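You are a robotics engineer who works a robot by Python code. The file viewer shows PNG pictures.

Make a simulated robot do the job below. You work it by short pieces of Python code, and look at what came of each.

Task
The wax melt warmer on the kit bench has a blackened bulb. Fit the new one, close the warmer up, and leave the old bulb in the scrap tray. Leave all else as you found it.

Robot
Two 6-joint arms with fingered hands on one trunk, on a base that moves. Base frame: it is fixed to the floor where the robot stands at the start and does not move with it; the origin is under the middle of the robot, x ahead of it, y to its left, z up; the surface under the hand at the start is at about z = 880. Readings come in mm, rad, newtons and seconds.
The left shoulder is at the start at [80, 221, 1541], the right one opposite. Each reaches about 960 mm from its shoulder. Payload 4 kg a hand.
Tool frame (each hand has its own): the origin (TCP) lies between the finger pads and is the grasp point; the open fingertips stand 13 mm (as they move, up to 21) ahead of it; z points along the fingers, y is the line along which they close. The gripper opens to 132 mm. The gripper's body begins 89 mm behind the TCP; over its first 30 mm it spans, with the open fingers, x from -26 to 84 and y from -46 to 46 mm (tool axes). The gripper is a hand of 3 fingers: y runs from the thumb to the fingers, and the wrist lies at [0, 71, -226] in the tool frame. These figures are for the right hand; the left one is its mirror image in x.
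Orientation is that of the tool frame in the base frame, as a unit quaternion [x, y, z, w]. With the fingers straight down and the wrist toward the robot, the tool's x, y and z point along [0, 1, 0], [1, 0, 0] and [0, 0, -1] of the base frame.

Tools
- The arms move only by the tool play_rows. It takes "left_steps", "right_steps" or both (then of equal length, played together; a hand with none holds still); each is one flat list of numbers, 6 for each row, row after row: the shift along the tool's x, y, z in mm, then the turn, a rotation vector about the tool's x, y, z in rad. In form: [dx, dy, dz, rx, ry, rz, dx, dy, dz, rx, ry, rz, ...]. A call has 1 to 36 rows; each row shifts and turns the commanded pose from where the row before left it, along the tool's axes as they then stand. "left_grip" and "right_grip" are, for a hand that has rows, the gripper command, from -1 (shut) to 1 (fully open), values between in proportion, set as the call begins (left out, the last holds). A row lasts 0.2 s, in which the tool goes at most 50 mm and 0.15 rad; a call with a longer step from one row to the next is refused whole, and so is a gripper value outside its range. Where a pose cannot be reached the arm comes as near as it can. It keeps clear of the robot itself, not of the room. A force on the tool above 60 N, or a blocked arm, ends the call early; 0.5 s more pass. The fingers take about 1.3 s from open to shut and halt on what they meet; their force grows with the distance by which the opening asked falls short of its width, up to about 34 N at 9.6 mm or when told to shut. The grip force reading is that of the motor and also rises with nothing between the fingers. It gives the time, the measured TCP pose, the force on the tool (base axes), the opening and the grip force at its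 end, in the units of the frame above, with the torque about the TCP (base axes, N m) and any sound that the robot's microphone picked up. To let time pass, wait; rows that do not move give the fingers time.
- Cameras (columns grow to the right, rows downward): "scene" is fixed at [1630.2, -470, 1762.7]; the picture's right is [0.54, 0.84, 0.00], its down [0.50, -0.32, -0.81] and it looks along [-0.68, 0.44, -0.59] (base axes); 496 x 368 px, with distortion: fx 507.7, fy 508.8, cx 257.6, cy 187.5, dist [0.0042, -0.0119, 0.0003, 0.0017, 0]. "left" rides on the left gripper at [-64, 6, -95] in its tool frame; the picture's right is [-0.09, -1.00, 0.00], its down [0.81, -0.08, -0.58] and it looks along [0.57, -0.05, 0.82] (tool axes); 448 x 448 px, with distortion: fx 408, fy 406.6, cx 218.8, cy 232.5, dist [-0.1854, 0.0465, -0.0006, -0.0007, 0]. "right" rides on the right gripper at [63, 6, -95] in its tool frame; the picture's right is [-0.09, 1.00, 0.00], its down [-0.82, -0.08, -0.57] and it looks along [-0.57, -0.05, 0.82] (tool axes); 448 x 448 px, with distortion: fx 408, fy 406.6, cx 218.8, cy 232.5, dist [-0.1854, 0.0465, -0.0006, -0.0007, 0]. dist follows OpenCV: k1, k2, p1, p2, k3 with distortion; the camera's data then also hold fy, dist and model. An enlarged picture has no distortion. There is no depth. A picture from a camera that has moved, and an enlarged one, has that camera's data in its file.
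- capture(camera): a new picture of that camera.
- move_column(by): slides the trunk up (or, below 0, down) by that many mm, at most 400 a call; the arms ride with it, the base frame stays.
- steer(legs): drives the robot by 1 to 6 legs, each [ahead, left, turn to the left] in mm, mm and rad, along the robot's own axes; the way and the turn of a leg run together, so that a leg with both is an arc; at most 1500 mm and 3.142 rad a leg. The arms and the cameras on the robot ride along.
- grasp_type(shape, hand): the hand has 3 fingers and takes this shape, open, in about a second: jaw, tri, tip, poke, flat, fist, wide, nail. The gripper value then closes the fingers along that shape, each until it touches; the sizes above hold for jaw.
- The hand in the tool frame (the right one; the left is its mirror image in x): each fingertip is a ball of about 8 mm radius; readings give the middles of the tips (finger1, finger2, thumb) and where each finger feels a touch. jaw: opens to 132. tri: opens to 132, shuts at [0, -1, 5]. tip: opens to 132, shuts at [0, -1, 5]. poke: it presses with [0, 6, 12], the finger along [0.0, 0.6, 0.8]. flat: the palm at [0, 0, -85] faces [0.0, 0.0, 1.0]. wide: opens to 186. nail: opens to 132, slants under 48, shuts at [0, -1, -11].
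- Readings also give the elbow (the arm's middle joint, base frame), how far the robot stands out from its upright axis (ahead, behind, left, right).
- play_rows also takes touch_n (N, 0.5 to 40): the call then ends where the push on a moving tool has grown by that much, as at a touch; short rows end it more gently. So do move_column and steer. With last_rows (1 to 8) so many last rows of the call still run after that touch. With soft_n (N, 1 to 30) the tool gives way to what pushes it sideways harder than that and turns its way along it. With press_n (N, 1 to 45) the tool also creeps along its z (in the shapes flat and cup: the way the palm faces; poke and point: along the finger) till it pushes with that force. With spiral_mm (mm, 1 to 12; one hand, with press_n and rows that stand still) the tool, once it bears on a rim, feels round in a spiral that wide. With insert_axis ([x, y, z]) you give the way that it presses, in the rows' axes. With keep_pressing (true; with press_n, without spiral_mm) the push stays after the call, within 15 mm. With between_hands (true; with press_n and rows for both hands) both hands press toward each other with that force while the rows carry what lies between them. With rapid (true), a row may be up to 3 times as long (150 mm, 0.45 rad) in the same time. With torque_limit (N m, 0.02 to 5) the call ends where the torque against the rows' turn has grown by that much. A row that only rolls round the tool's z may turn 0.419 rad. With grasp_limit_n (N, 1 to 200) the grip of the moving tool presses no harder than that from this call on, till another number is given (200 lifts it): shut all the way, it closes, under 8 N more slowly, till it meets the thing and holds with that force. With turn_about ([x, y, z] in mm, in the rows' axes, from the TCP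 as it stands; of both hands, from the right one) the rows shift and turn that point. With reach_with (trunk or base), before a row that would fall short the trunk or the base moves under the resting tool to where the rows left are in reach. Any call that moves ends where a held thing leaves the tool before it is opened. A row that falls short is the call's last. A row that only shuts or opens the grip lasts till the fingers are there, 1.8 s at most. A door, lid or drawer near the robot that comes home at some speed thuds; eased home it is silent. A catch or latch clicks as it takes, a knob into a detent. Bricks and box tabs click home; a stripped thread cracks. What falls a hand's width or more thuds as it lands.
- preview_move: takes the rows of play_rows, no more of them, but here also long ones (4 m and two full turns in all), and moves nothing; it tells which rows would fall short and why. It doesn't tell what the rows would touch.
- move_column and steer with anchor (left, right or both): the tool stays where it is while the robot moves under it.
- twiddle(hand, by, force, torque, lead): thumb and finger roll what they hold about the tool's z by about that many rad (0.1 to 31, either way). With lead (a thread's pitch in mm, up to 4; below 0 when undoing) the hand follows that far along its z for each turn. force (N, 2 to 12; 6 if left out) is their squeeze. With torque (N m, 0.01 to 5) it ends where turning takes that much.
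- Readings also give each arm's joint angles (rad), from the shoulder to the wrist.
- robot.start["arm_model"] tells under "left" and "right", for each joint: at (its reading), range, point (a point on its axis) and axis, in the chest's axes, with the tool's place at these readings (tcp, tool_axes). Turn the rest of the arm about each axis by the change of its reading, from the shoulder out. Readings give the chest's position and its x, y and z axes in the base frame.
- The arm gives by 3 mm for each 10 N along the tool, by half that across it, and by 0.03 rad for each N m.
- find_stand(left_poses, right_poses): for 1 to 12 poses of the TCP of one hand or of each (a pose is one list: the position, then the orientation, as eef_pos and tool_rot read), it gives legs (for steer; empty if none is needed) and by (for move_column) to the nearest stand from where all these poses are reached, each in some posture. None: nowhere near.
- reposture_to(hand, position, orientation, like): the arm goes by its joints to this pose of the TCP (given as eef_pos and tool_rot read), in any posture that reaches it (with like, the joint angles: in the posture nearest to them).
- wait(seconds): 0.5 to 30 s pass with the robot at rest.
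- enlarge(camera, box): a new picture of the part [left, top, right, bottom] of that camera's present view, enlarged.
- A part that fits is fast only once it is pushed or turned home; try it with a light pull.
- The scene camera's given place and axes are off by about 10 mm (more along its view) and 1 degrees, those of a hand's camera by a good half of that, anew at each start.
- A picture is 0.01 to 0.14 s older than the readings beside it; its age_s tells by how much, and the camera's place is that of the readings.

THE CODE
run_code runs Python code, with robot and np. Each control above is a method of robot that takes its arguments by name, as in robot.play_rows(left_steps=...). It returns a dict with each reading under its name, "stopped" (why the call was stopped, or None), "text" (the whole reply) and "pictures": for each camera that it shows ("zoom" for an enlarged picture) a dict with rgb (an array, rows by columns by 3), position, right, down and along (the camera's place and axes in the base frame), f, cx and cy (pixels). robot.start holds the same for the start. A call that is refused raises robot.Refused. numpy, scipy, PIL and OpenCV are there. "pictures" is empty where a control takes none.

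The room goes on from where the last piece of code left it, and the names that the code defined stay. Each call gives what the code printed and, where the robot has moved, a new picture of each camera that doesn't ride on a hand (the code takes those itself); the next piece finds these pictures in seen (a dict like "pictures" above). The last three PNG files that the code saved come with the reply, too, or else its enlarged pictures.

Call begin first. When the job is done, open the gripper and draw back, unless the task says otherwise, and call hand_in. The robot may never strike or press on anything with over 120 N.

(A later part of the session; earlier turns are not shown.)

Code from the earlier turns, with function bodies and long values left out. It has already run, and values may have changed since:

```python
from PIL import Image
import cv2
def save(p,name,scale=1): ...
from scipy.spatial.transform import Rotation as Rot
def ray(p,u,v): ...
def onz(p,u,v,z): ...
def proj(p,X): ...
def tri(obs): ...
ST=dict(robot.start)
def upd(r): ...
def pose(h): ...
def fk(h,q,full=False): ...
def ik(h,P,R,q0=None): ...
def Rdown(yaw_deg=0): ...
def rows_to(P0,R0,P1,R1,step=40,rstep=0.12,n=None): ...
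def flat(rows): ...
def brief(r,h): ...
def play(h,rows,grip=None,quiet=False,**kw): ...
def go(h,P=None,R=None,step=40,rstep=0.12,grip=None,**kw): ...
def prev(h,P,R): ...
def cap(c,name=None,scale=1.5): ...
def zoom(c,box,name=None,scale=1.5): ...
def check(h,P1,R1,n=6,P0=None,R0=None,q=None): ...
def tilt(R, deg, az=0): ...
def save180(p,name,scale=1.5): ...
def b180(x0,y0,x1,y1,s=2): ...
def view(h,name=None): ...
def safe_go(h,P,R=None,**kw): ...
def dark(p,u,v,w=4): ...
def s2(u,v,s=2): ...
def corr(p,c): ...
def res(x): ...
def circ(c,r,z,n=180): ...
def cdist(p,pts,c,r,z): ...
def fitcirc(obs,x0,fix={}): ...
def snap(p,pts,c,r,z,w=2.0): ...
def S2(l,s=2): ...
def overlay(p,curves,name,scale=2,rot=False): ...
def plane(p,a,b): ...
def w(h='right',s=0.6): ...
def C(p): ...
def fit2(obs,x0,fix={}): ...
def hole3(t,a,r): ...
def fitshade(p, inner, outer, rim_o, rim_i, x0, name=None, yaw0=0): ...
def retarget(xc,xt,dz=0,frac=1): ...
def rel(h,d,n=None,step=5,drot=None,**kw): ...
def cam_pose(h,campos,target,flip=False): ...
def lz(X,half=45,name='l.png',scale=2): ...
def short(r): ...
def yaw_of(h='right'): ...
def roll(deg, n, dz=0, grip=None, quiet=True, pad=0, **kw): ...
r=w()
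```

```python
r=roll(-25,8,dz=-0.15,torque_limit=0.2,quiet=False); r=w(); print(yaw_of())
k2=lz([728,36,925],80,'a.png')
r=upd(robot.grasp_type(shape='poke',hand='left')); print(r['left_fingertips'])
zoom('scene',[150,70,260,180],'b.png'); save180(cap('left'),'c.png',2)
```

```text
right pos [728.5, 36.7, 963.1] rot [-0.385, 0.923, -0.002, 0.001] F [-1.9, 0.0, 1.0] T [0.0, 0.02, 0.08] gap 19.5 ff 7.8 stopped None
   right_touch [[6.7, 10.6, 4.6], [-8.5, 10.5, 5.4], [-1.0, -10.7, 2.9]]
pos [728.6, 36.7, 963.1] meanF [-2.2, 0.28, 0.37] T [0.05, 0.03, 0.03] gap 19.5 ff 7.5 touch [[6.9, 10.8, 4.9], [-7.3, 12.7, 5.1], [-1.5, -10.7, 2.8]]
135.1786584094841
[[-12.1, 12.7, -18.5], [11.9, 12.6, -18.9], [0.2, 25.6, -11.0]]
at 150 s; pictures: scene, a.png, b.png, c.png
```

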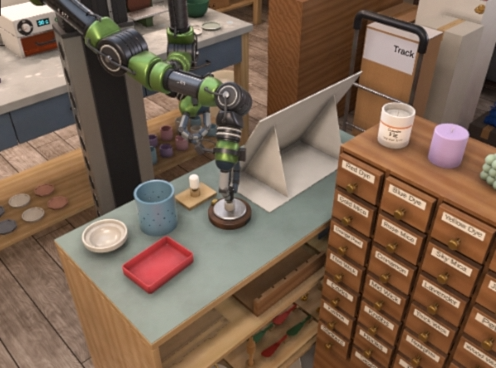

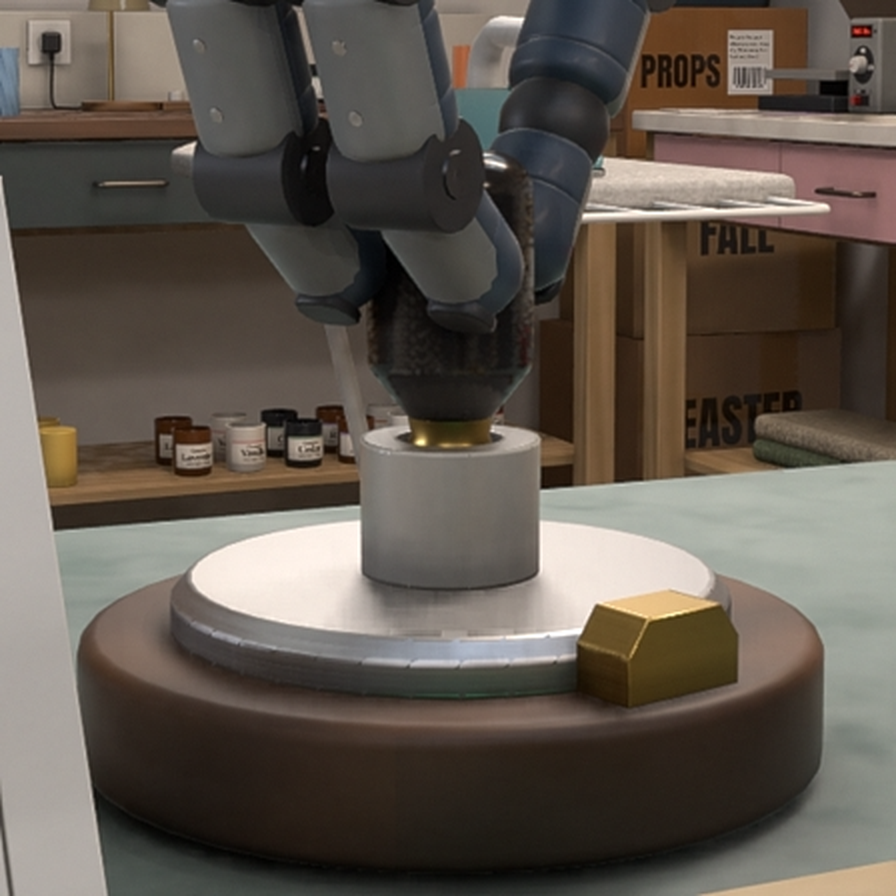

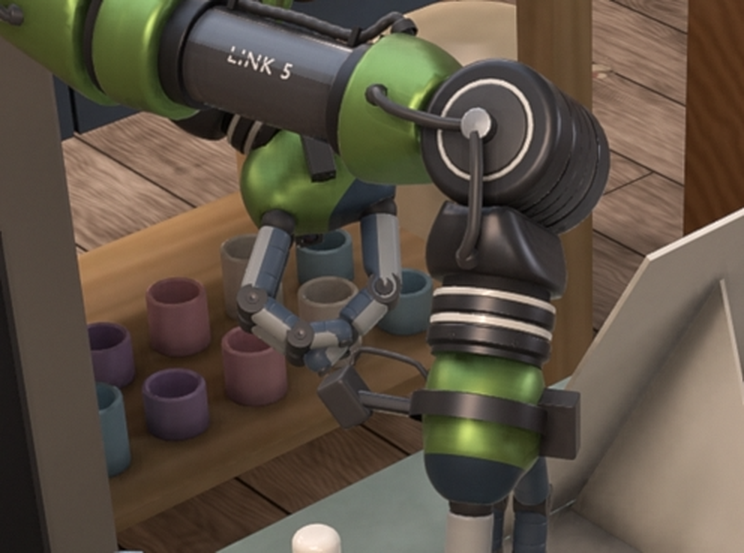

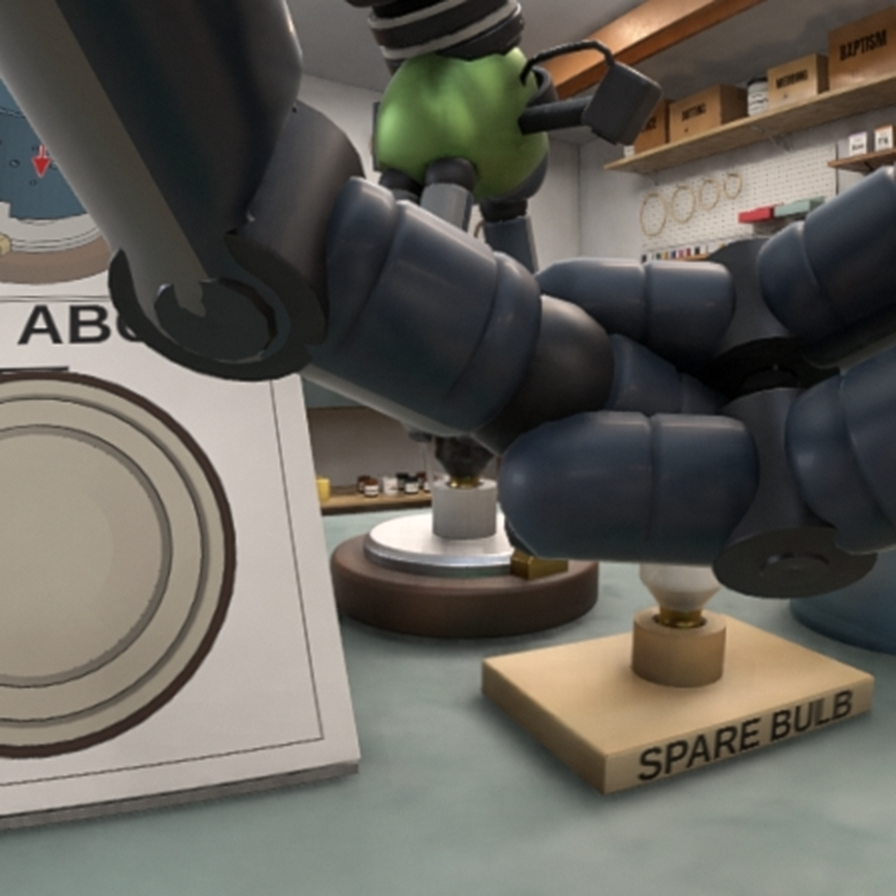

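```python
play('right',[np.zeros(6)],-0.42)
ims=[]
for sh in ('flat','fist','jaw'):
    r=upd(robot.grasp_type(shape=sh,hand='left')); 
    if sh=='jaw': r=play('left',[np.zeros(6)],-1,grasp_limit_n=5,quiet=True)
    print(sh,r['left_fingertips'])
    a=zoom('scene',[165,85,235,155])['rgb']; b=cap('left')['rgb'][::-1,::-1]
    ims.append(np.vstack([cv2.resize(a,(448,448)),b]))
Image.fromarray(np.hstack(ims).astype(np.uint8)).save('a.png')
```

```text
right pos [728.3, 36.4, 963.3] rot [-0.384, 0.923, -0.003, 0.001] F [-0.3, -0.4, -0.4] T [-0.03, 0.0, -0.02] gap 37.3 ff 0.1 stopped None
flat [[-12.4, 11.7, 12.1], [12.9, 11.2, 13.4], [-0.1, 19.4, 2.7]]
fist [[-12.5, -36.1, -74.4], [12.3, -35.7, -75.6], [0.4, 6.3, 3.8]]
jaw [[-11.9, -26.1, -15.6], [11.7, -26.9, -16.6], [0.1, -5.7, 6.2]]
at 159 s; pictures: scene, a.png
```

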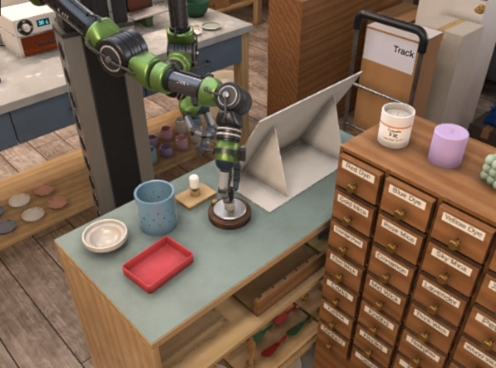

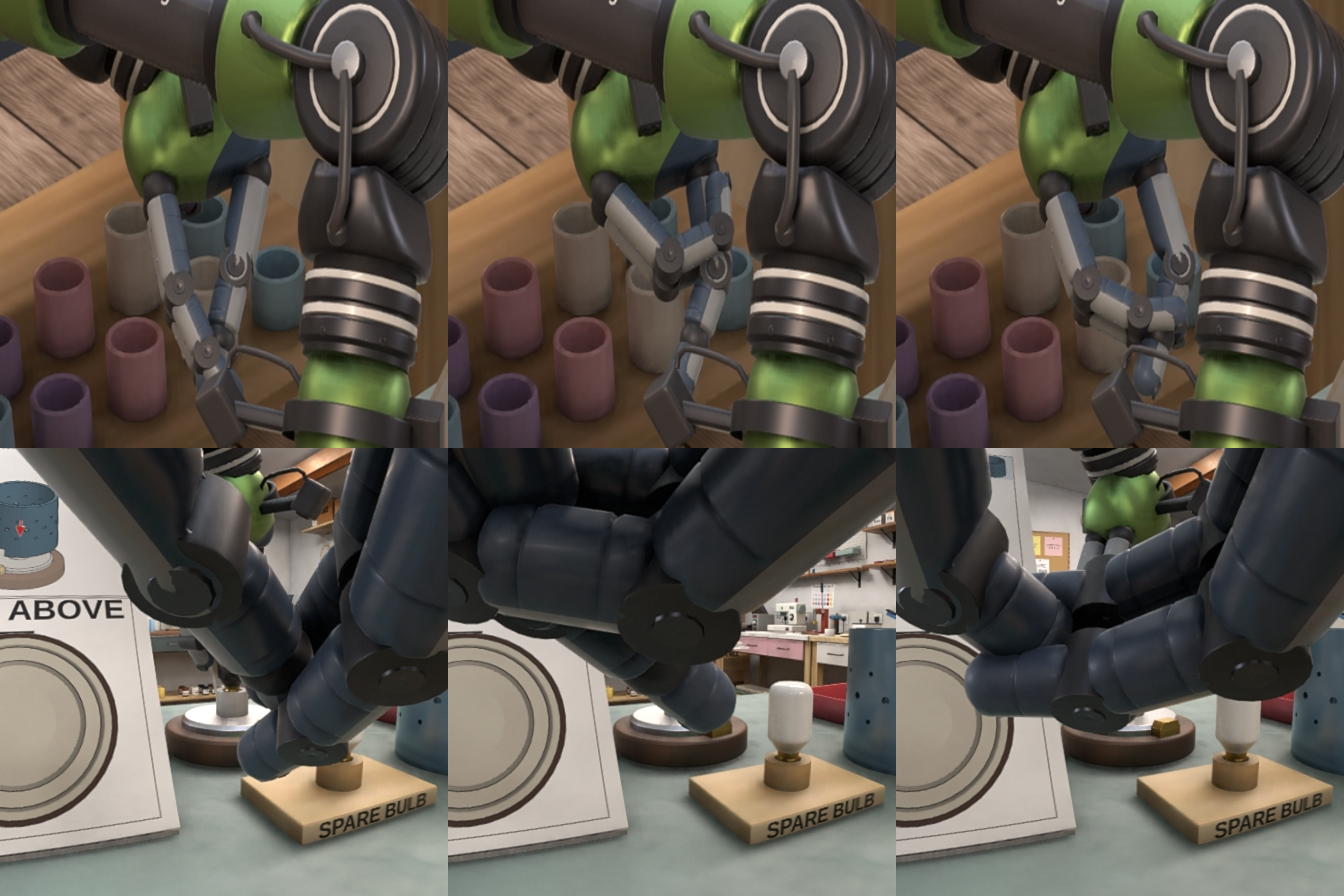

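```python
upd(robot.grasp_type(shape='jaw',hand='left')); 
r=upd(robot.grasp_type(shape='flat',hand='left')); print(r['left_fingertips'])
def chain(pts,r,n=5):
    out=[]
    for a,b in zip(pts[:-1],pts[1:]):
        for t in np.linspace(0,1,n): out.append([*(np.array(a)*(1-t)+np.array(b)*t),r])
    return out
def body(sx):
    o=[]
    for y in(-18,0,18): o+=chain([(0,y,-105),(0,y,-135)],30,3)
    o+=[[sx*68,6,-103,22],[sx*45,6,-115,10],[-sx*32,0,-120,16]]
    o+=chain([(0,5,-145),(0,26,-172)],36,3)+chain([(0,26,-172),(0,71,-226)],45,4)+[[0,71,-226,58]]
    return o
LM=body(-1)
for x in(-12,12): LM+=chain([(x,32,-88),(x,33,-38),(x,20,-5)],11)+[[x,11.5,12.7,8.5]]
LM+=chain([(0,-32,-88),(0,-24,-40),(0,2,-10),(0,19,3)],11); LM=np.array(LM,float)
RM=body(1)
for x in(-12,12): RM+=chain([(x,32,-88),(x,55,-42),(x,42,-12),(x,27,5)],11)
RM+=chain([(0,-32,-88),(0,-58,-42),(0,-42,-12),(0,-28,4)],11); RM=np.array(RM,float)
def place(M,P,R): return np.c_[R.apply(M[:,:3])+P,M[:,3]]
RS=[]
for yaw in(135,150,165,180,190):
    P=np.array([729,36.5,964.]); RS.append(place(RM,P,Rdown(yaw))); pts=fk('right',ik('right',P,Rdown(yaw))[0],True)[2]; RS.append(np.array(chain([pts[3],pts[5]],48,8)))
RS=np.vstack(RS)
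SB=np.array(chain([(604.4,-1.5,900),(604.4,-1.5,946)],15,6))
ca=np.array([583.5,96.7,884.]); cu=np.array([730.3,135.4,1140])-ca; cl=np.linalg.norm(cu); cu/=cl; cv_=np.array([-0.23,0.973,0]); cv_-=cu*(cu@cv_); cv_/=np.linalg.norm(cv_)
def d_card(S_):
    d=S_[:,:3]-ca; a=np.clip(d@cu,0,cl); b=np.clip(d@cv_,0,450); return (np.linalg.norm(d-a[:,None]*cu-b[:,None]*cv_,axis=1)-S_[:,3]-3).min()
def d_set(A,B): return (np.linalg.norm(A[:,None,:3]-B[None,:,:3],axis=2)-A[:,None,3]-B[None,:,3]).min()
def Raz(az,el,ro):
    z_=np.array([np.cos(np.radians(el))*np.cos(np.radians(az)),np.cos(np.radians(el))*np.sin(np.radians(az)),-np.sin(np.radians(el))])
    x_=np.array([0,0,1.])-z_*z_[2]; x_/=np.linalg.norm(x_)
    return Rot.from_matrix(np.array([x_,np.cross(z_,x_),z_]).T)*Rot.from_euler('z',ro,degrees=True)
best=[]
for ca_ in (150,165,180):
  cpnt=np.array([728.5+34*np.cos(np.radians(ca_)),37+34*np.sin(np.radians(ca_)),918.])
  for az in range(-20,21,5):
    for el in (25,30,35,40,45):
      for ro in range(-90,91,15):
        R=Raz(az,el,ro); tips=R.apply([[-12,11.5,12.7],[12,11.5,12.7]]); P=cpnt-tips[tips[:,2].argmin()]
        A=place(LM,P,R); far=A[np.hypot(A[:,0]-728.5,A[:,1]-37)>70]
        c=(d_card(A),d_set(A,SB),d_set(A,RS),(far[:,2]-far[:,3]).min()-894)
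        best.append((min(c),ca_,az,el,ro,np.round(c),P.round()))
best.sort(key=lambda t:-t[0])
for b in best[:15]:
    q,e=ik('left',b[6],Raz(*b[2:5])); print(b[1:],q.round(2),round(e,1))
```

```text
[[-12.3, 23.6, 16.7], [12.0, 23.9, 16.5], [-0.2, 21.7, 2.7]]
(150, 0, 25, 45, array([ 4.,  4.,  3., 19.]), array([695.,  54., 938.])) [-0.5   0.19  0.    1.26 -1.75 -1.   -0.68] 0.0
(180, -10, 25, 30, array([2., 5., 3., 9.]), array([691.,  42., 938.])) [-0.48  0.15  0.    1.36 -1.58 -0.89 -0.62] 0.0
(165, -15, 30, -90, array([2., 2., 6., 9.]), array([683.,  62., 914.])) [-0.25  0.22  0.    1.52  0.   -1.39 -0.01] 0.0
(165, -5, 25, 30, array([5., 7., 2., 9.]), array([691.,  50., 938.])) [-0.5   0.18  0.    1.33 -1.57 -1.   -0.61] 0.0
(180, -5, 30, 30, array([15.,  4.,  1., 20.]), array([692.,  41., 938.])) [-0.51  0.2   0.    1.35 -1.46 -1.02 -0.76] 0.0
(165, 0, 25, 30, array([13.,  2.,  1.,  9.]), array([691.,  50., 938.])) [-0.53  0.21  0.    1.28 -1.57 -1.12 -0.59] 0.0
(165, -10, 30, 30, array([ 4., 16.,  1., 20.]), array([693.,  50., 938.])) [-0.45  0.16  0.    1.41 -1.44 -0.88 -0.8 ] 0.0
(165, -5, 25, 45, array([ 3.,  1.,  3., 19.]), array([691.,  46., 938.])) [-0.49  0.16  0.    1.31 -1.77 -0.89 -0.67] 0.0
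(165, -15, 35, -90, array([ 5.,  6.,  1., 14.]), array([682.,  62., 916.])) [-0.25  0.27  0.    1.5   0.   -1.51 -0.01] 0.0
(180, -5, 25, 30, array([10.,  1.,  3.,  9.]), array([690.,  41., 938.])) [-0.52  0.19  0.    1.32 -1.57 -1.02 -0.61] 0.0
(165, -10, 35, -90, array([13.,  1.,  1., 14.]), array([681.,  61., 916.])) [-0.28  0.27  0.    1.5  -0.03 -1.51  0.1 ] 0.0
(165, -5, 25, 90, array([ 5.,  5.,  1., 13.]), array([688.,  34., 934.])) [-0.41  0.11  0.    1.31 -2.48 -0.53 -0.68] 0.0
(180, -10, 30, 30, array([ 7., 10.,  1., 20.]), array([692.,  41., 938.])) [-0.47  0.17  0.    1.4  -1.44 -0.9  -0.79] 0.0
(150, -10, 35, -90, array([ 6.,  3.,  1., 14.]), array([684.,  69., 916.])) [-0.26  0.27  0.    1.5  -0.02 -1.51  0.09] 0.0
(180, -15, 25, 15, array([ 1., 15.,  1.,  3.]), array([691.,  46., 937.])) [-0.44  0.14  0.    1.42 -1.35 -0.87 -0.61] 0.0
at 163 s; pictures: scene
```

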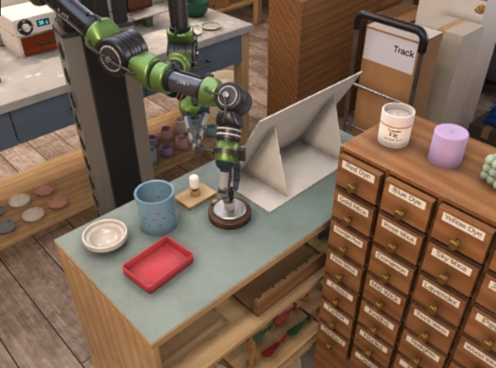

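```python
upd(robot.grasp_type(shape='jaw',hand='left')); play('left',[np.zeros(6)],1,quiet=True); print(ST['left_fingertips'])
rel('right',[0.3,0.8,2],n=2)
r=play('right',[np.zeros(6)],-1,grasp_limit_n=15); r=w()
k0=lz([728,36,925],80,'a.png')
r=play('right',[np.zeros(6)]*5,press_n=5,keep_pressing=True); short(r)
```

```text
[[-12.2, 73.8, 6.3], [12.0, 74.1, 5.3], [-0.5, -75.4, 3.9]]
right pos [730.3, 37.6, 965.4] rot [-0.384, 0.923, -0.003, 0.001] F [-0.1, -0.3, 0.9] T [0.0, -0.01, 0.03] gap 37.6 ff 0.1 stopped None
right pos [730.3, 37.5, 965.0] rot [-0.383, 0.924, -0.002, 0.001] F [0.8, 0.1, -0.4] T [0.04, 0.02, 0.02] gap 19.0 ff 12.5 stopped None
   right_touch [[7.3, 11.9, 5.5], [-8.2, 11.7, 4.8], [-1.1, -10.9, 3.0]]
pos [730.3, 37.5, 964.9] meanF [-0.74, 0.08, 0.15] T [0.07, 0.04, 0.0] gap 19.2 ff 13.6 touch [[6.6, 11.9, 4.8], [-8.3, 11.8, 4.9], [-1.0, -11.1, 2.6]]
right pos [729.5, 36.9, 964.5] rot [-0.383, 0.924, 0.001, 0.001] F [-1.8, -1.2, 4.9] T [0.02, 0.0, 0.0] gap 19.3 ff 15.0 stopped None
   right_touch [[7.9, 12.2, 5.3], [-8.9, 12.1, 5.3], [-0.7, -10.7, 3.2]]
clock: 169.0
right_eef_pos: [729.5, 36.9, 964.5]
right_tool_rot: [-0.383, 0.924, 0.001, 0.001]
right_ft_force: [-1.8, -1.2, 4.9]
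right_mean force: [-1.37, -0.99, 3.46]
right_still pressing with: 5
right_torque: [0.02, 0.0, 0.0]
right_finger_gap: 19.3
right_finger_force: 15.0
right_fingertips: [[12.1, 15.9, 5.7], [-12.1, 16.3, 5.2], [-0.4, -17.4, 2.9]]
right_touch: [[7.9, 12.2, 5.3], [-8.9, 12.1, 5.3], [-0.7, -10.7, 3.2]]
right joints allow a turn about the tool's z of: [0.0, -1.047]
at 169 s; pictures: scene, a.png
```

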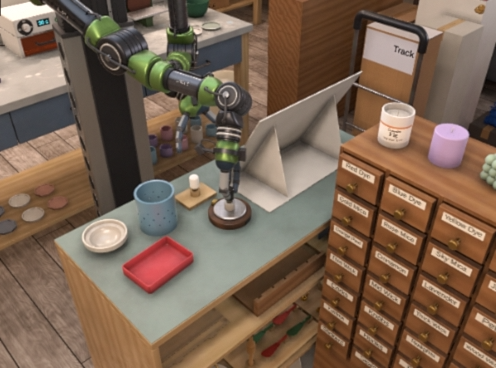

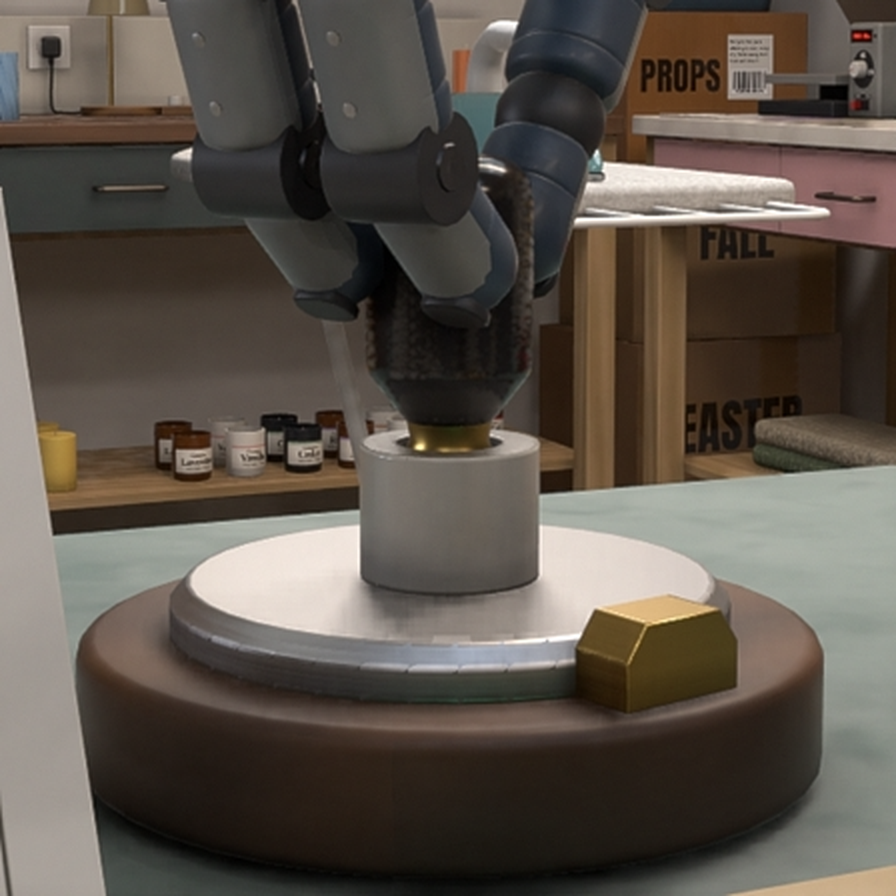

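```python
def line(r,h='right'): print('yaw %.1f'%yaw_of(h),r[h+'_eef_pos'],'F',r[h+'_ft_force'],'T',r[h+'_torque'],'gap',r[h+'_finger_gap'],'ff',r[h+'_finger_force'],r['stopped'],[ (k,r[k]) for k in r if 'sound' in k or 'heard' in k])
for i in range(3):
    r=roll(5,3,press_n=5,keep_pressing=True,torque_limit=0.25); line(r)
k1=lz([728,36,925],80,'b.png'); view('right','c.png')
```

```text
yaw 139.5 [728.9, 38.2, 965.6] F [-1.4, -1.1, 3.4] T [0.01, 0.03, -0.14] gap 19.3 ff 14.9 None []
yaw 144.9 [728.8, 38.4, 965.6] F [1.0, -0.3, 5.0] T [0.04, 0.05, -0.13] gap 19.4 ff 14.8 None []
yaw 149.8 [728.9, 38.6, 965.6] F [1.1, -0.9, 4.0] T [0.06, 0.04, -0.13] gap 19.4 ff 15.1 None []
at 173 s; pictures: scene, b.png, c.png
```

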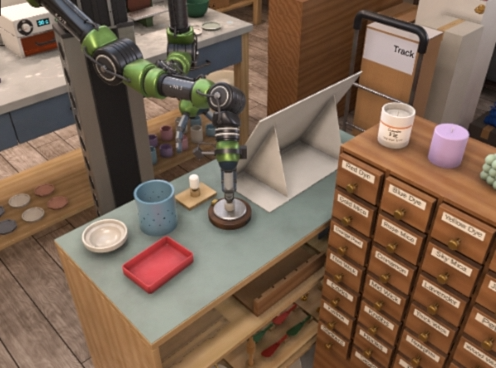

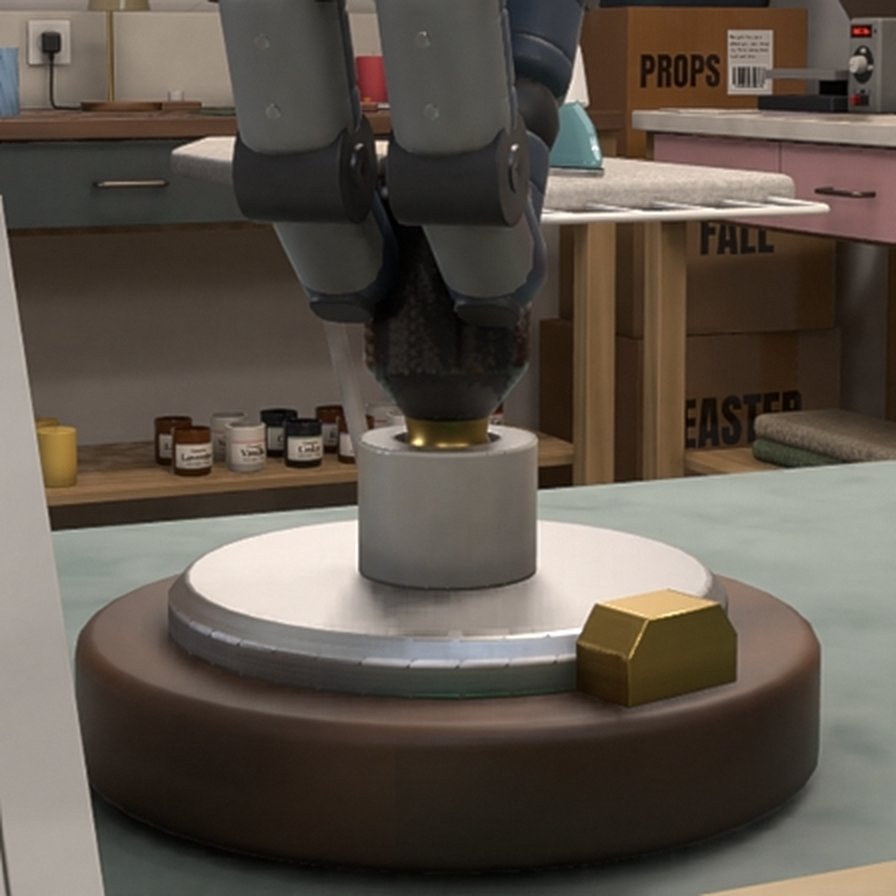

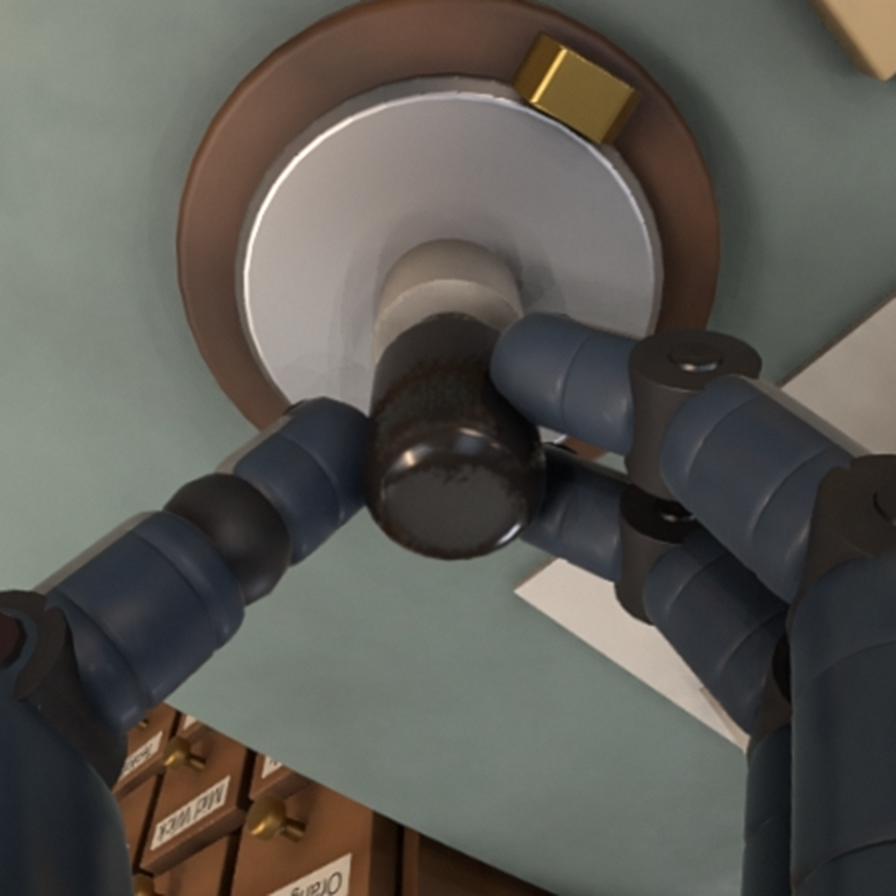

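```python
for i in range(4):
    r=roll(9.5,4,press_n=5,keep_pressing=True,torque_limit=0.25); line(r)
k1=lz([728,36,925],80,'b.png'); view('right','c.png')
```

```text
yaw 159.4 [730.2, 38.2, 963.4] F [0.6, -0.1, 4.3] T [0.03, 0.06, -0.02] gap 20.0 ff 14.5 None []
yaw 169.1 [730.2, 38.4, 963.5] F [0.0, 0.8, 5.0] T [0.04, 0.02, 0.01] gap 20.0 ff 14.9 None []
yaw 178.9 [730.1, 38.6, 963.5] F [2.8, 1.6, 4.0] T [0.0, 0.0, -0.02] gap 20.0 ff 15.0 None []
yaw 187.9 [731.1, 38.4, 964.5] F [1.5, 2.7, 3.5] T [0.05, 0.0, -0.05] gap 20.0 ff 14.7 None []
at 178 s; pictures: scene, b.png, c.png
```

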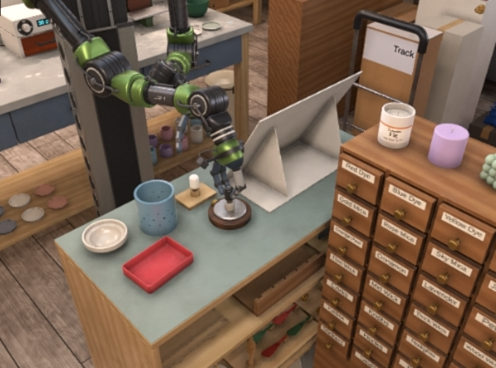

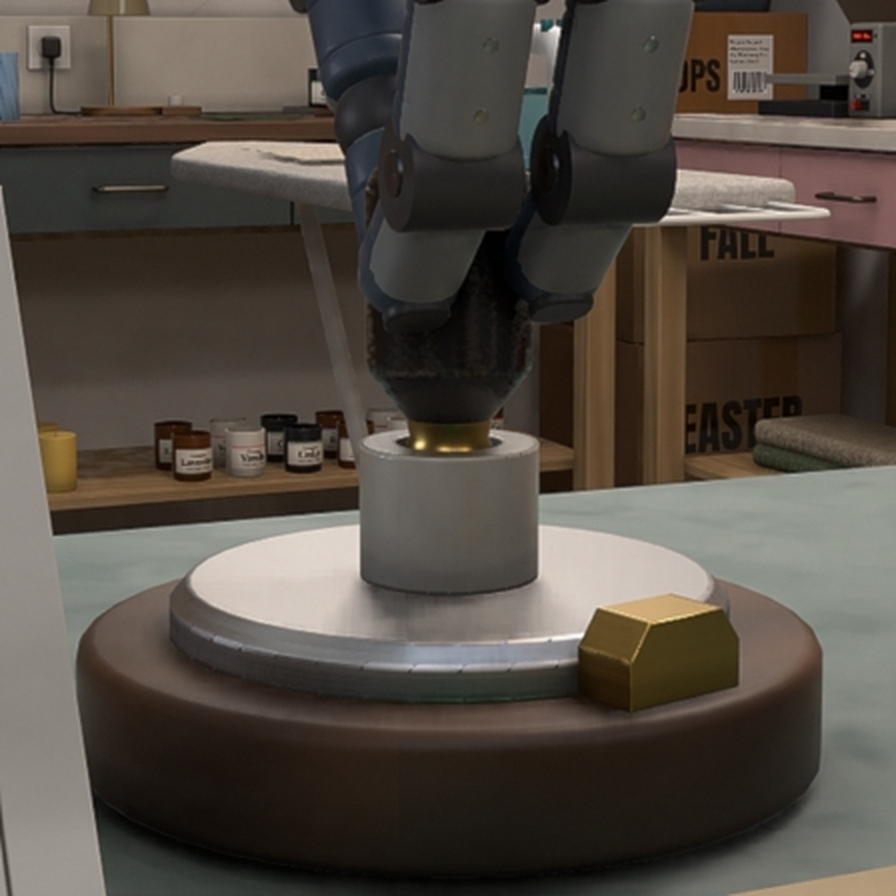

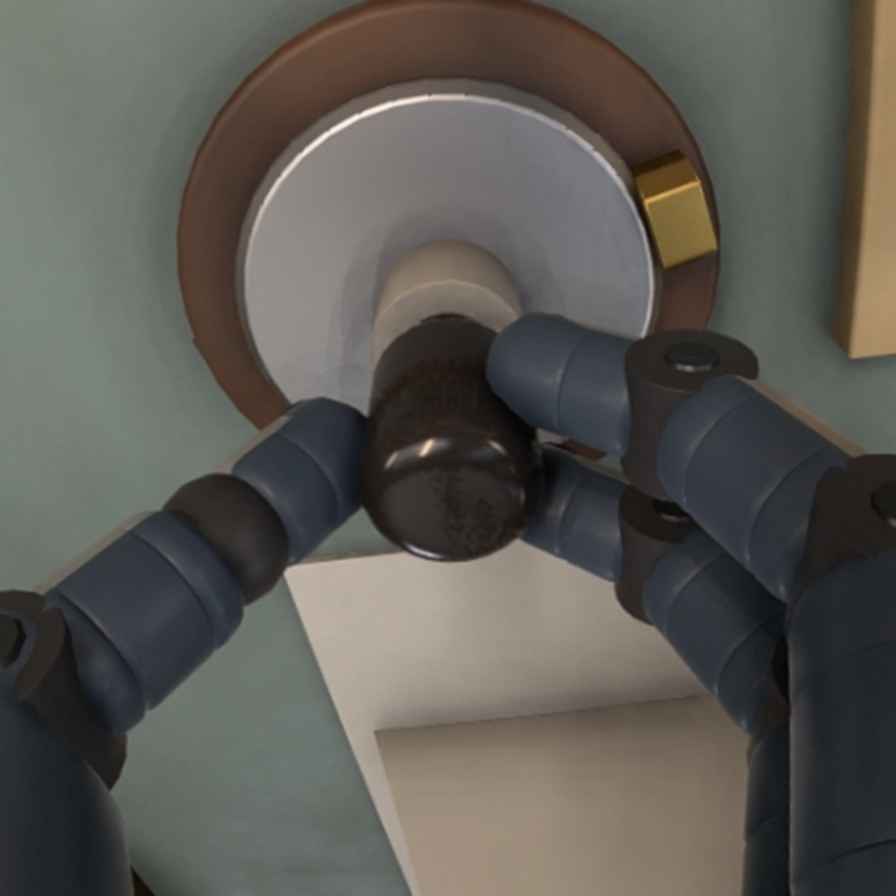

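```python
OPEN=-0.45
def crop_l(X=(729,38,935),half=38,size=300):
    z=lz(X,half,None); return cv2.resize(np.ascontiguousarray(z['rgb'][::-1,::-1]).astype(np.uint8),(size,size),interpolation=cv2.INTER_AREA)
def montage(ims,name,cols=4):
    while len(ims)%cols: ims=ims+[np.zeros_like(ims[0])]
    Image.fromarray(np.vstack([np.hstack(ims[i:i+cols]) for i in range(0,len(ims),cols)])).save(name)
def stroke(deg,dz,force=6,verbose=True,**kw):
    play('right',[np.zeros(6)],OPEN,quiet=True)
    roll(-deg,4)
    r=play('right',[np.zeros(6)],-1,grasp_limit_n=force,quiet=True)
    t=r.get('right_touch'); 
    r=roll(deg,8,dz=dz,**kw)
    if verbose: line(r)
    return r
play('right',[np.zeros(6)],OPEN,quiet=True); print(pose('right')[0],yaw_of())
ims=[crop_l()]
for i in range(7):
    r=stroke(52,0.36,torque_limit=0.1); ims.append(crop_l())
    if r['stopped']: break
montage(ims,'a.png'); print(r.get('right_touch'))
```

```text
[729.7  37.5 960.6] 188.0274352829695
yaw 188.1 [728.7, 39.6, 961.4] F [0.9, 1.5, 0.4] T [0.02, 0.0, -0.04] gap 16.3 ff 4.1 None []
yaw 188.4 [729.8, 38.1, 961.3] F [0.9, 1.5, 1.4] T [0.02, -0.02, -0.05] gap 18.5 ff 5.8 None []
yaw 188.0 [730.3, 39.1, 960.5] F [-0.7, 1.6, 0.2] T [0.01, 0.01, -0.04] gap 18.7 ff 6.1 None []
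yaw 188.2 [730.1, 37.9, 962.3] F [0.7, 2.6, 2.5] T [-0.02, 0.0, -0.03] gap 17.8 ff 6.3 None []
yaw 188.2 [730.4, 38.5, 960.2] F [0.8, 2.3, -0.3] T [0.02, 0.02, 0.03] gap 18.9 ff 4.2 None []
yaw 188.1 [730.2, 39.0, 960.9] F [0.6, 3.1, 2.2] T [0.01, -0.04, 0.0] gap 18.8 ff 6.4 None []
yaw 188.0 [729.6, 38.7, 962.4] F [0.5, 2.6, 1.7] T [0.05, 0.01, -0.03] gap 18.7 ff 5.3 None []
[[6.7, 12.9, 5.0], [-8.2, 13.3, 4.7], [-1.8, -9.4, 4.0]]
at 224 s; pictures: scene, a.png
```

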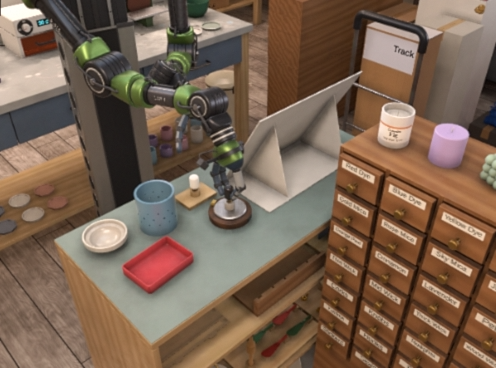

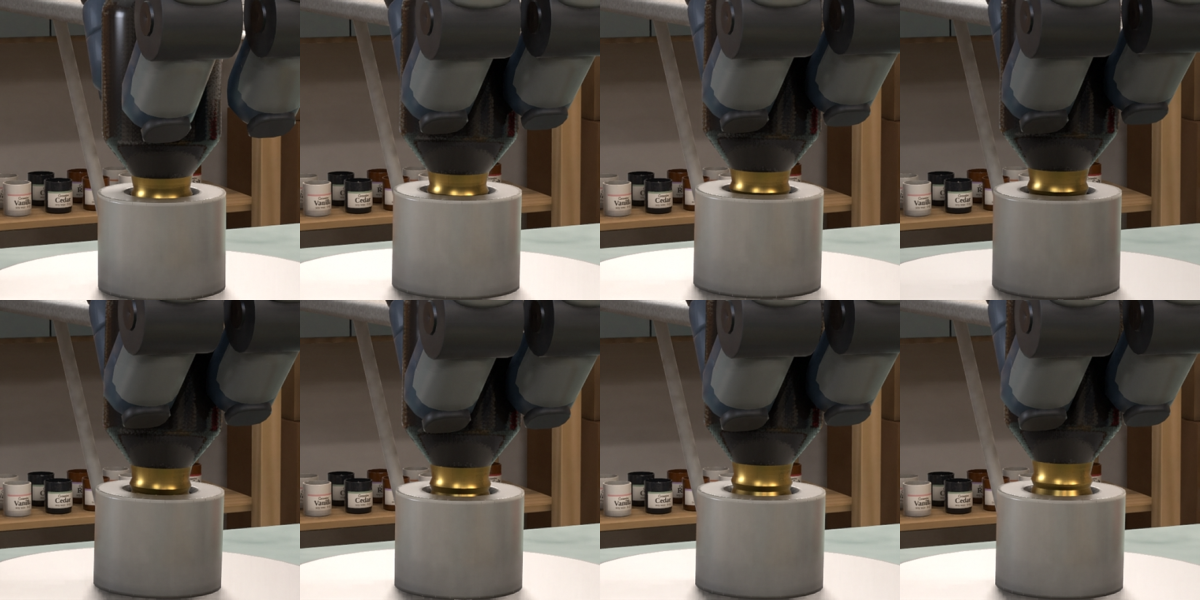

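```python
def pulltest(d=4,n=8,f=1.8):
    z0=pose('right')[0][2]
    r=rel('right',[0,0,d],n=n,touch_n=f,quiet=True); z1=pose('right')[0][2]
    print('  pull: dz %.1f'%(z1-z0),'F',r['right_ft_force'],'stopped' if r['stopped'] else 'FREE?')
    return not r['stopped']
play('right',[np.zeros(6)],OPEN,quiet=True); rel('right',[0,0,4],n=2)
ims=[]
for i in range(8):
    r=stroke(52,0.38,torque_limit=0.1); ims.append(crop_l())
    if r['stopped']: break
    if i%2==1 and pulltest(): ims.append(crop_l()); break
montage(ims,'a.png'); print(r.get('right_touch'))
```

```text
right pos [729.6, 37.5, 964.8] rot [0.754, -0.656, 0.001, -0.003] F [-0.8, 0.3, 0.2] T [-0.03, 0.0, -0.01] gap 36.0 ff 0.1 stopped None
yaw 188.1 [728.5, 39.4, 965.4] F [-1.8, 1.7, 1.2] T [0.04, 0.04, -0.01] gap 19.9 ff 6.1 None []
yaw 188.1 [729.3, 38.6, 965.8] F [-1.1, 1.0, 0.3] T [0.01, 0.0, -0.03] gap 19.4 ff 6.2 None []
  pull: dz 0.0 F [0.5, 0.6, 0.0] stopped
yaw 188.3 [729.4, 38.2, 966.3] F [-2.2, 1.4, 1.9] T [-0.02, 0.03, -0.02] gap 19.9 ff 6.2 None []
yaw 188.2 [729.3, 39.4, 964.6] F [-3.3, 1.3, 2.6] T [-0.03, 0.07, -0.01] gap 18.3 ff 6.0 None []
  pull: dz 0.4 F [-0.9, 0.4, -0.1] stopped
yaw 188.1 [730.2, 37.3, 966.7] F [-0.7, 3.4, 1.7] T [0.02, 0.02, -0.03] gap 18.7 ff 6.1 None []
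yaw 188.0 [730.0, 38.2, 966.7] F [0.5, 1.7, 0.9] T [0.0, 0.01, -0.02] gap 19.3 ff 5.9 None []
  pull: dz 0.3 F [0.2, 2.1, -0.9] stopped
yaw 188.1 [729.2, 38.8, 966.6] F [-0.6, 1.6, 0.5] T [0.02, -0.02, -0.02] gap 17.2 ff 6.2 None []
yaw 188.2 [730.3, 39.9, 967.2] F [-0.7, 2.4, 0.7] T [-0.03, 0.02, -0.03] gap 15.1 ff 4.1 None []
  pull: dz 0.1 F [-0.5, 1.1, 0.6] stopped
[[9.8, 12.8, 4.9], [-7.1, 12.7, 4.5], [0.5, -11.0, 4.8]]
at 284 s; pictures: scene, a.png
```

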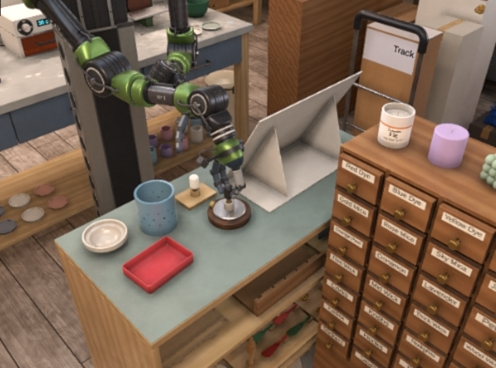

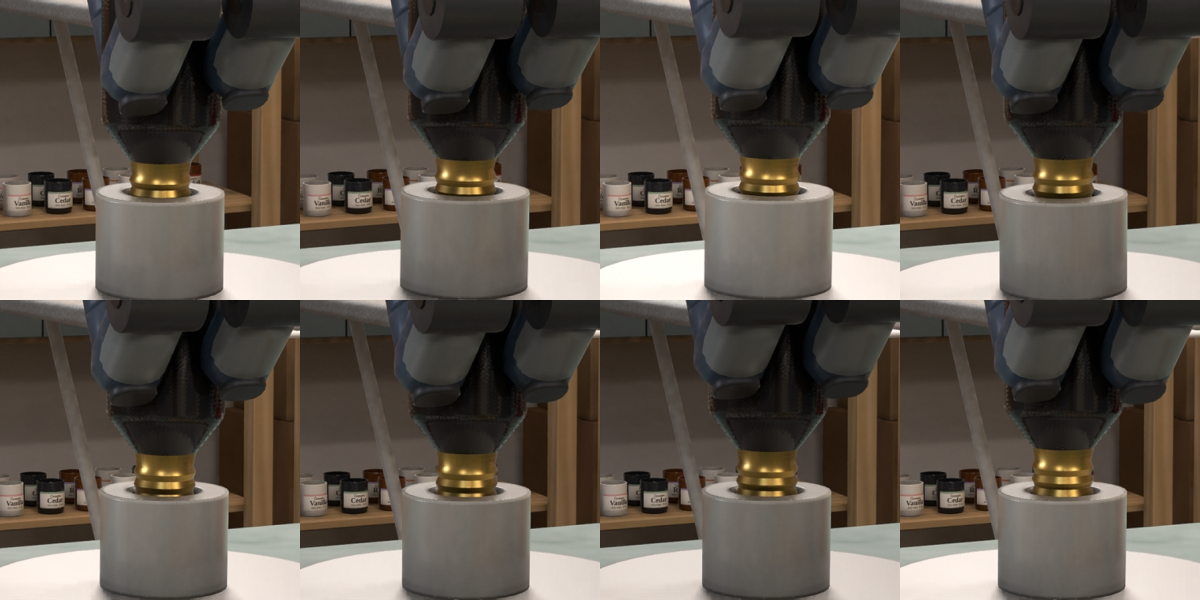

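```python
play('right',[np.zeros(6)],OPEN,quiet=True); rel('right',[0,0,2],n=2)
ims=[]
for i in range(4):
    r=stroke(52,0.38,torque_limit=0.1); ims.append(crop_l())
    if r['stopped']: break
    if i%2==1 and pulltest(6,8,2.2): ims.append(crop_l()); break
montage(ims,'a.png'); print(r.get('right_touch')); lz([728,36,925],80,'b.png')
```

```text
right pos [730.2, 38.9, 968.2] rot [0.756, -0.655, 0.0, 0.001] F [-0.7, 0.3, -0.4] T [0.01, 0.02, 0.0] gap 35.8 ff 0.0 stopped None
yaw 188.0 [728.9, 38.9, 969.4] F [-2.8, 1.3, -0.1] T [0.01, 0.0, -0.04] gap 19.1 ff 4.5 None []
yaw 188.0 [728.3, 39.0, 970.9] F [-0.6, 3.0, 2.0] T [0.0, 0.02, 0.0] gap 16.7 ff 6.0 None []
  pull: dz 0.5 F [-0.6, 0.8, -1.9] stopped
yaw 188.2 [730.1, 38.6, 972.9] F [0.2, 1.5, 0.2] T [-0.02, 0.01, 0.01] gap 17.4 ff 6.0 None []
yaw 188.0 [728.9, 38.1, 972.4] F [-0.8, 2.1, 1.1] T [-0.01, -0.02, -0.04] gap 16.0 ff 5.9 None []
  pull: dz 0.0 F [-0.3, 1.4, -0.7] stopped
[[9.1, 12.9, 6.1], [-6.7, 10.7, 5.1], [-0.3, -11.9, 3.6]]
at 313 s; pictures: scene, a.png, b.png
```

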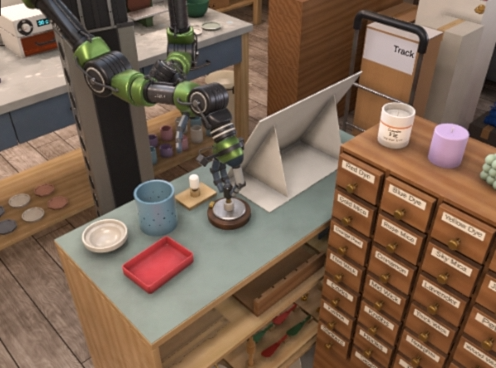

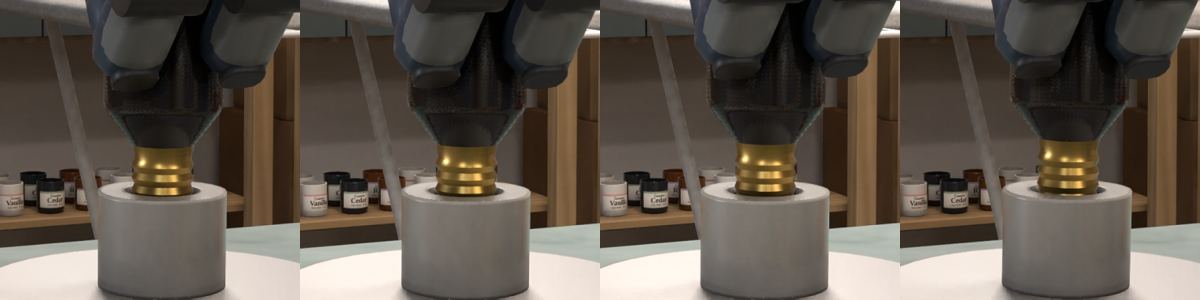

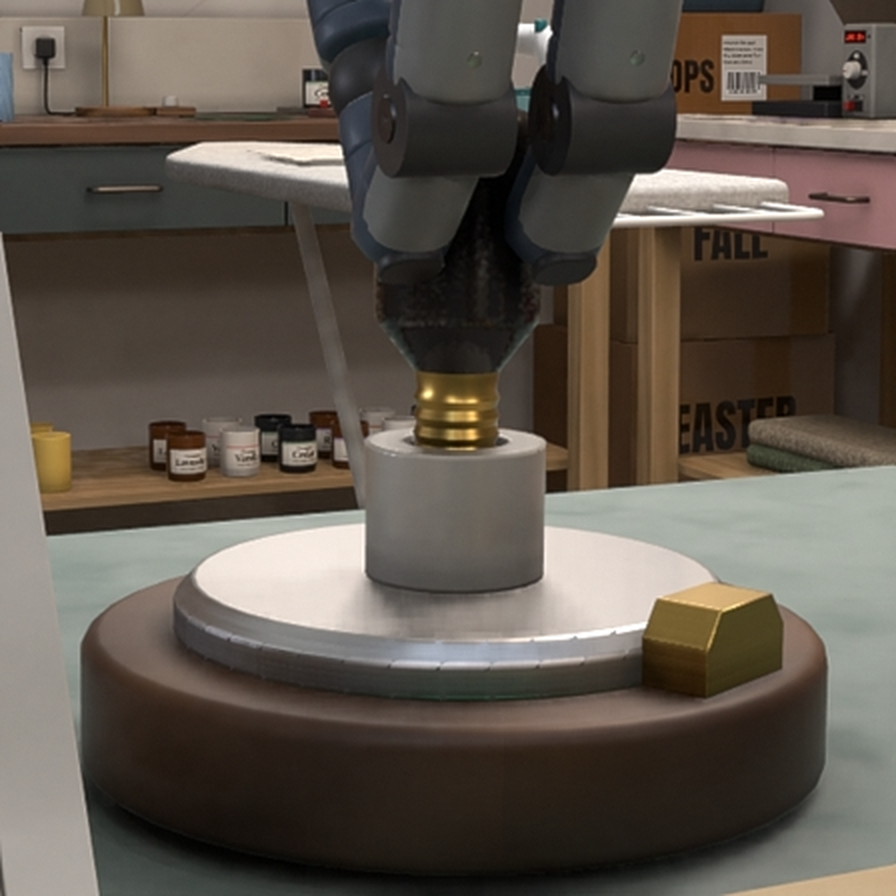

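```python
ims=[]
for i in range(4):
    r=stroke(52,0.0,torque_limit=0.1); ims.append(crop_l())
    if r['stopped']: break
    if pulltest(6,8,2.2): ims.append(crop_l()); break
montage(ims,'a.png'); print(r.get('right_touch')); lz([728,36,925],80,'b.png')
```

```text
yaw 188.4 [730.4, 39.3, 972.6] F [-2.0, 1.4, -0.7] T [0.0, 0.04, 0.02] gap 16.9 ff 6.2 None []
  pull: dz 0.2 F [-0.4, 0.8, -0.9] stopped
yaw 188.3 [729.3, 37.9, 973.3] F [-1.2, 0.9, 0.1] T [0.05, 0.02, 0.02] gap 15.9 ff 6.4 None []
  pull: dz 5.3 F [-0.1, -0.2, 0.9] FREE?
[[9.4, 13.2, 6.2], [-6.8, 11.8, 5.2], [2.0, -10.2, 4.1]]
at 330 s; pictures: scene, a.png, b.png
```

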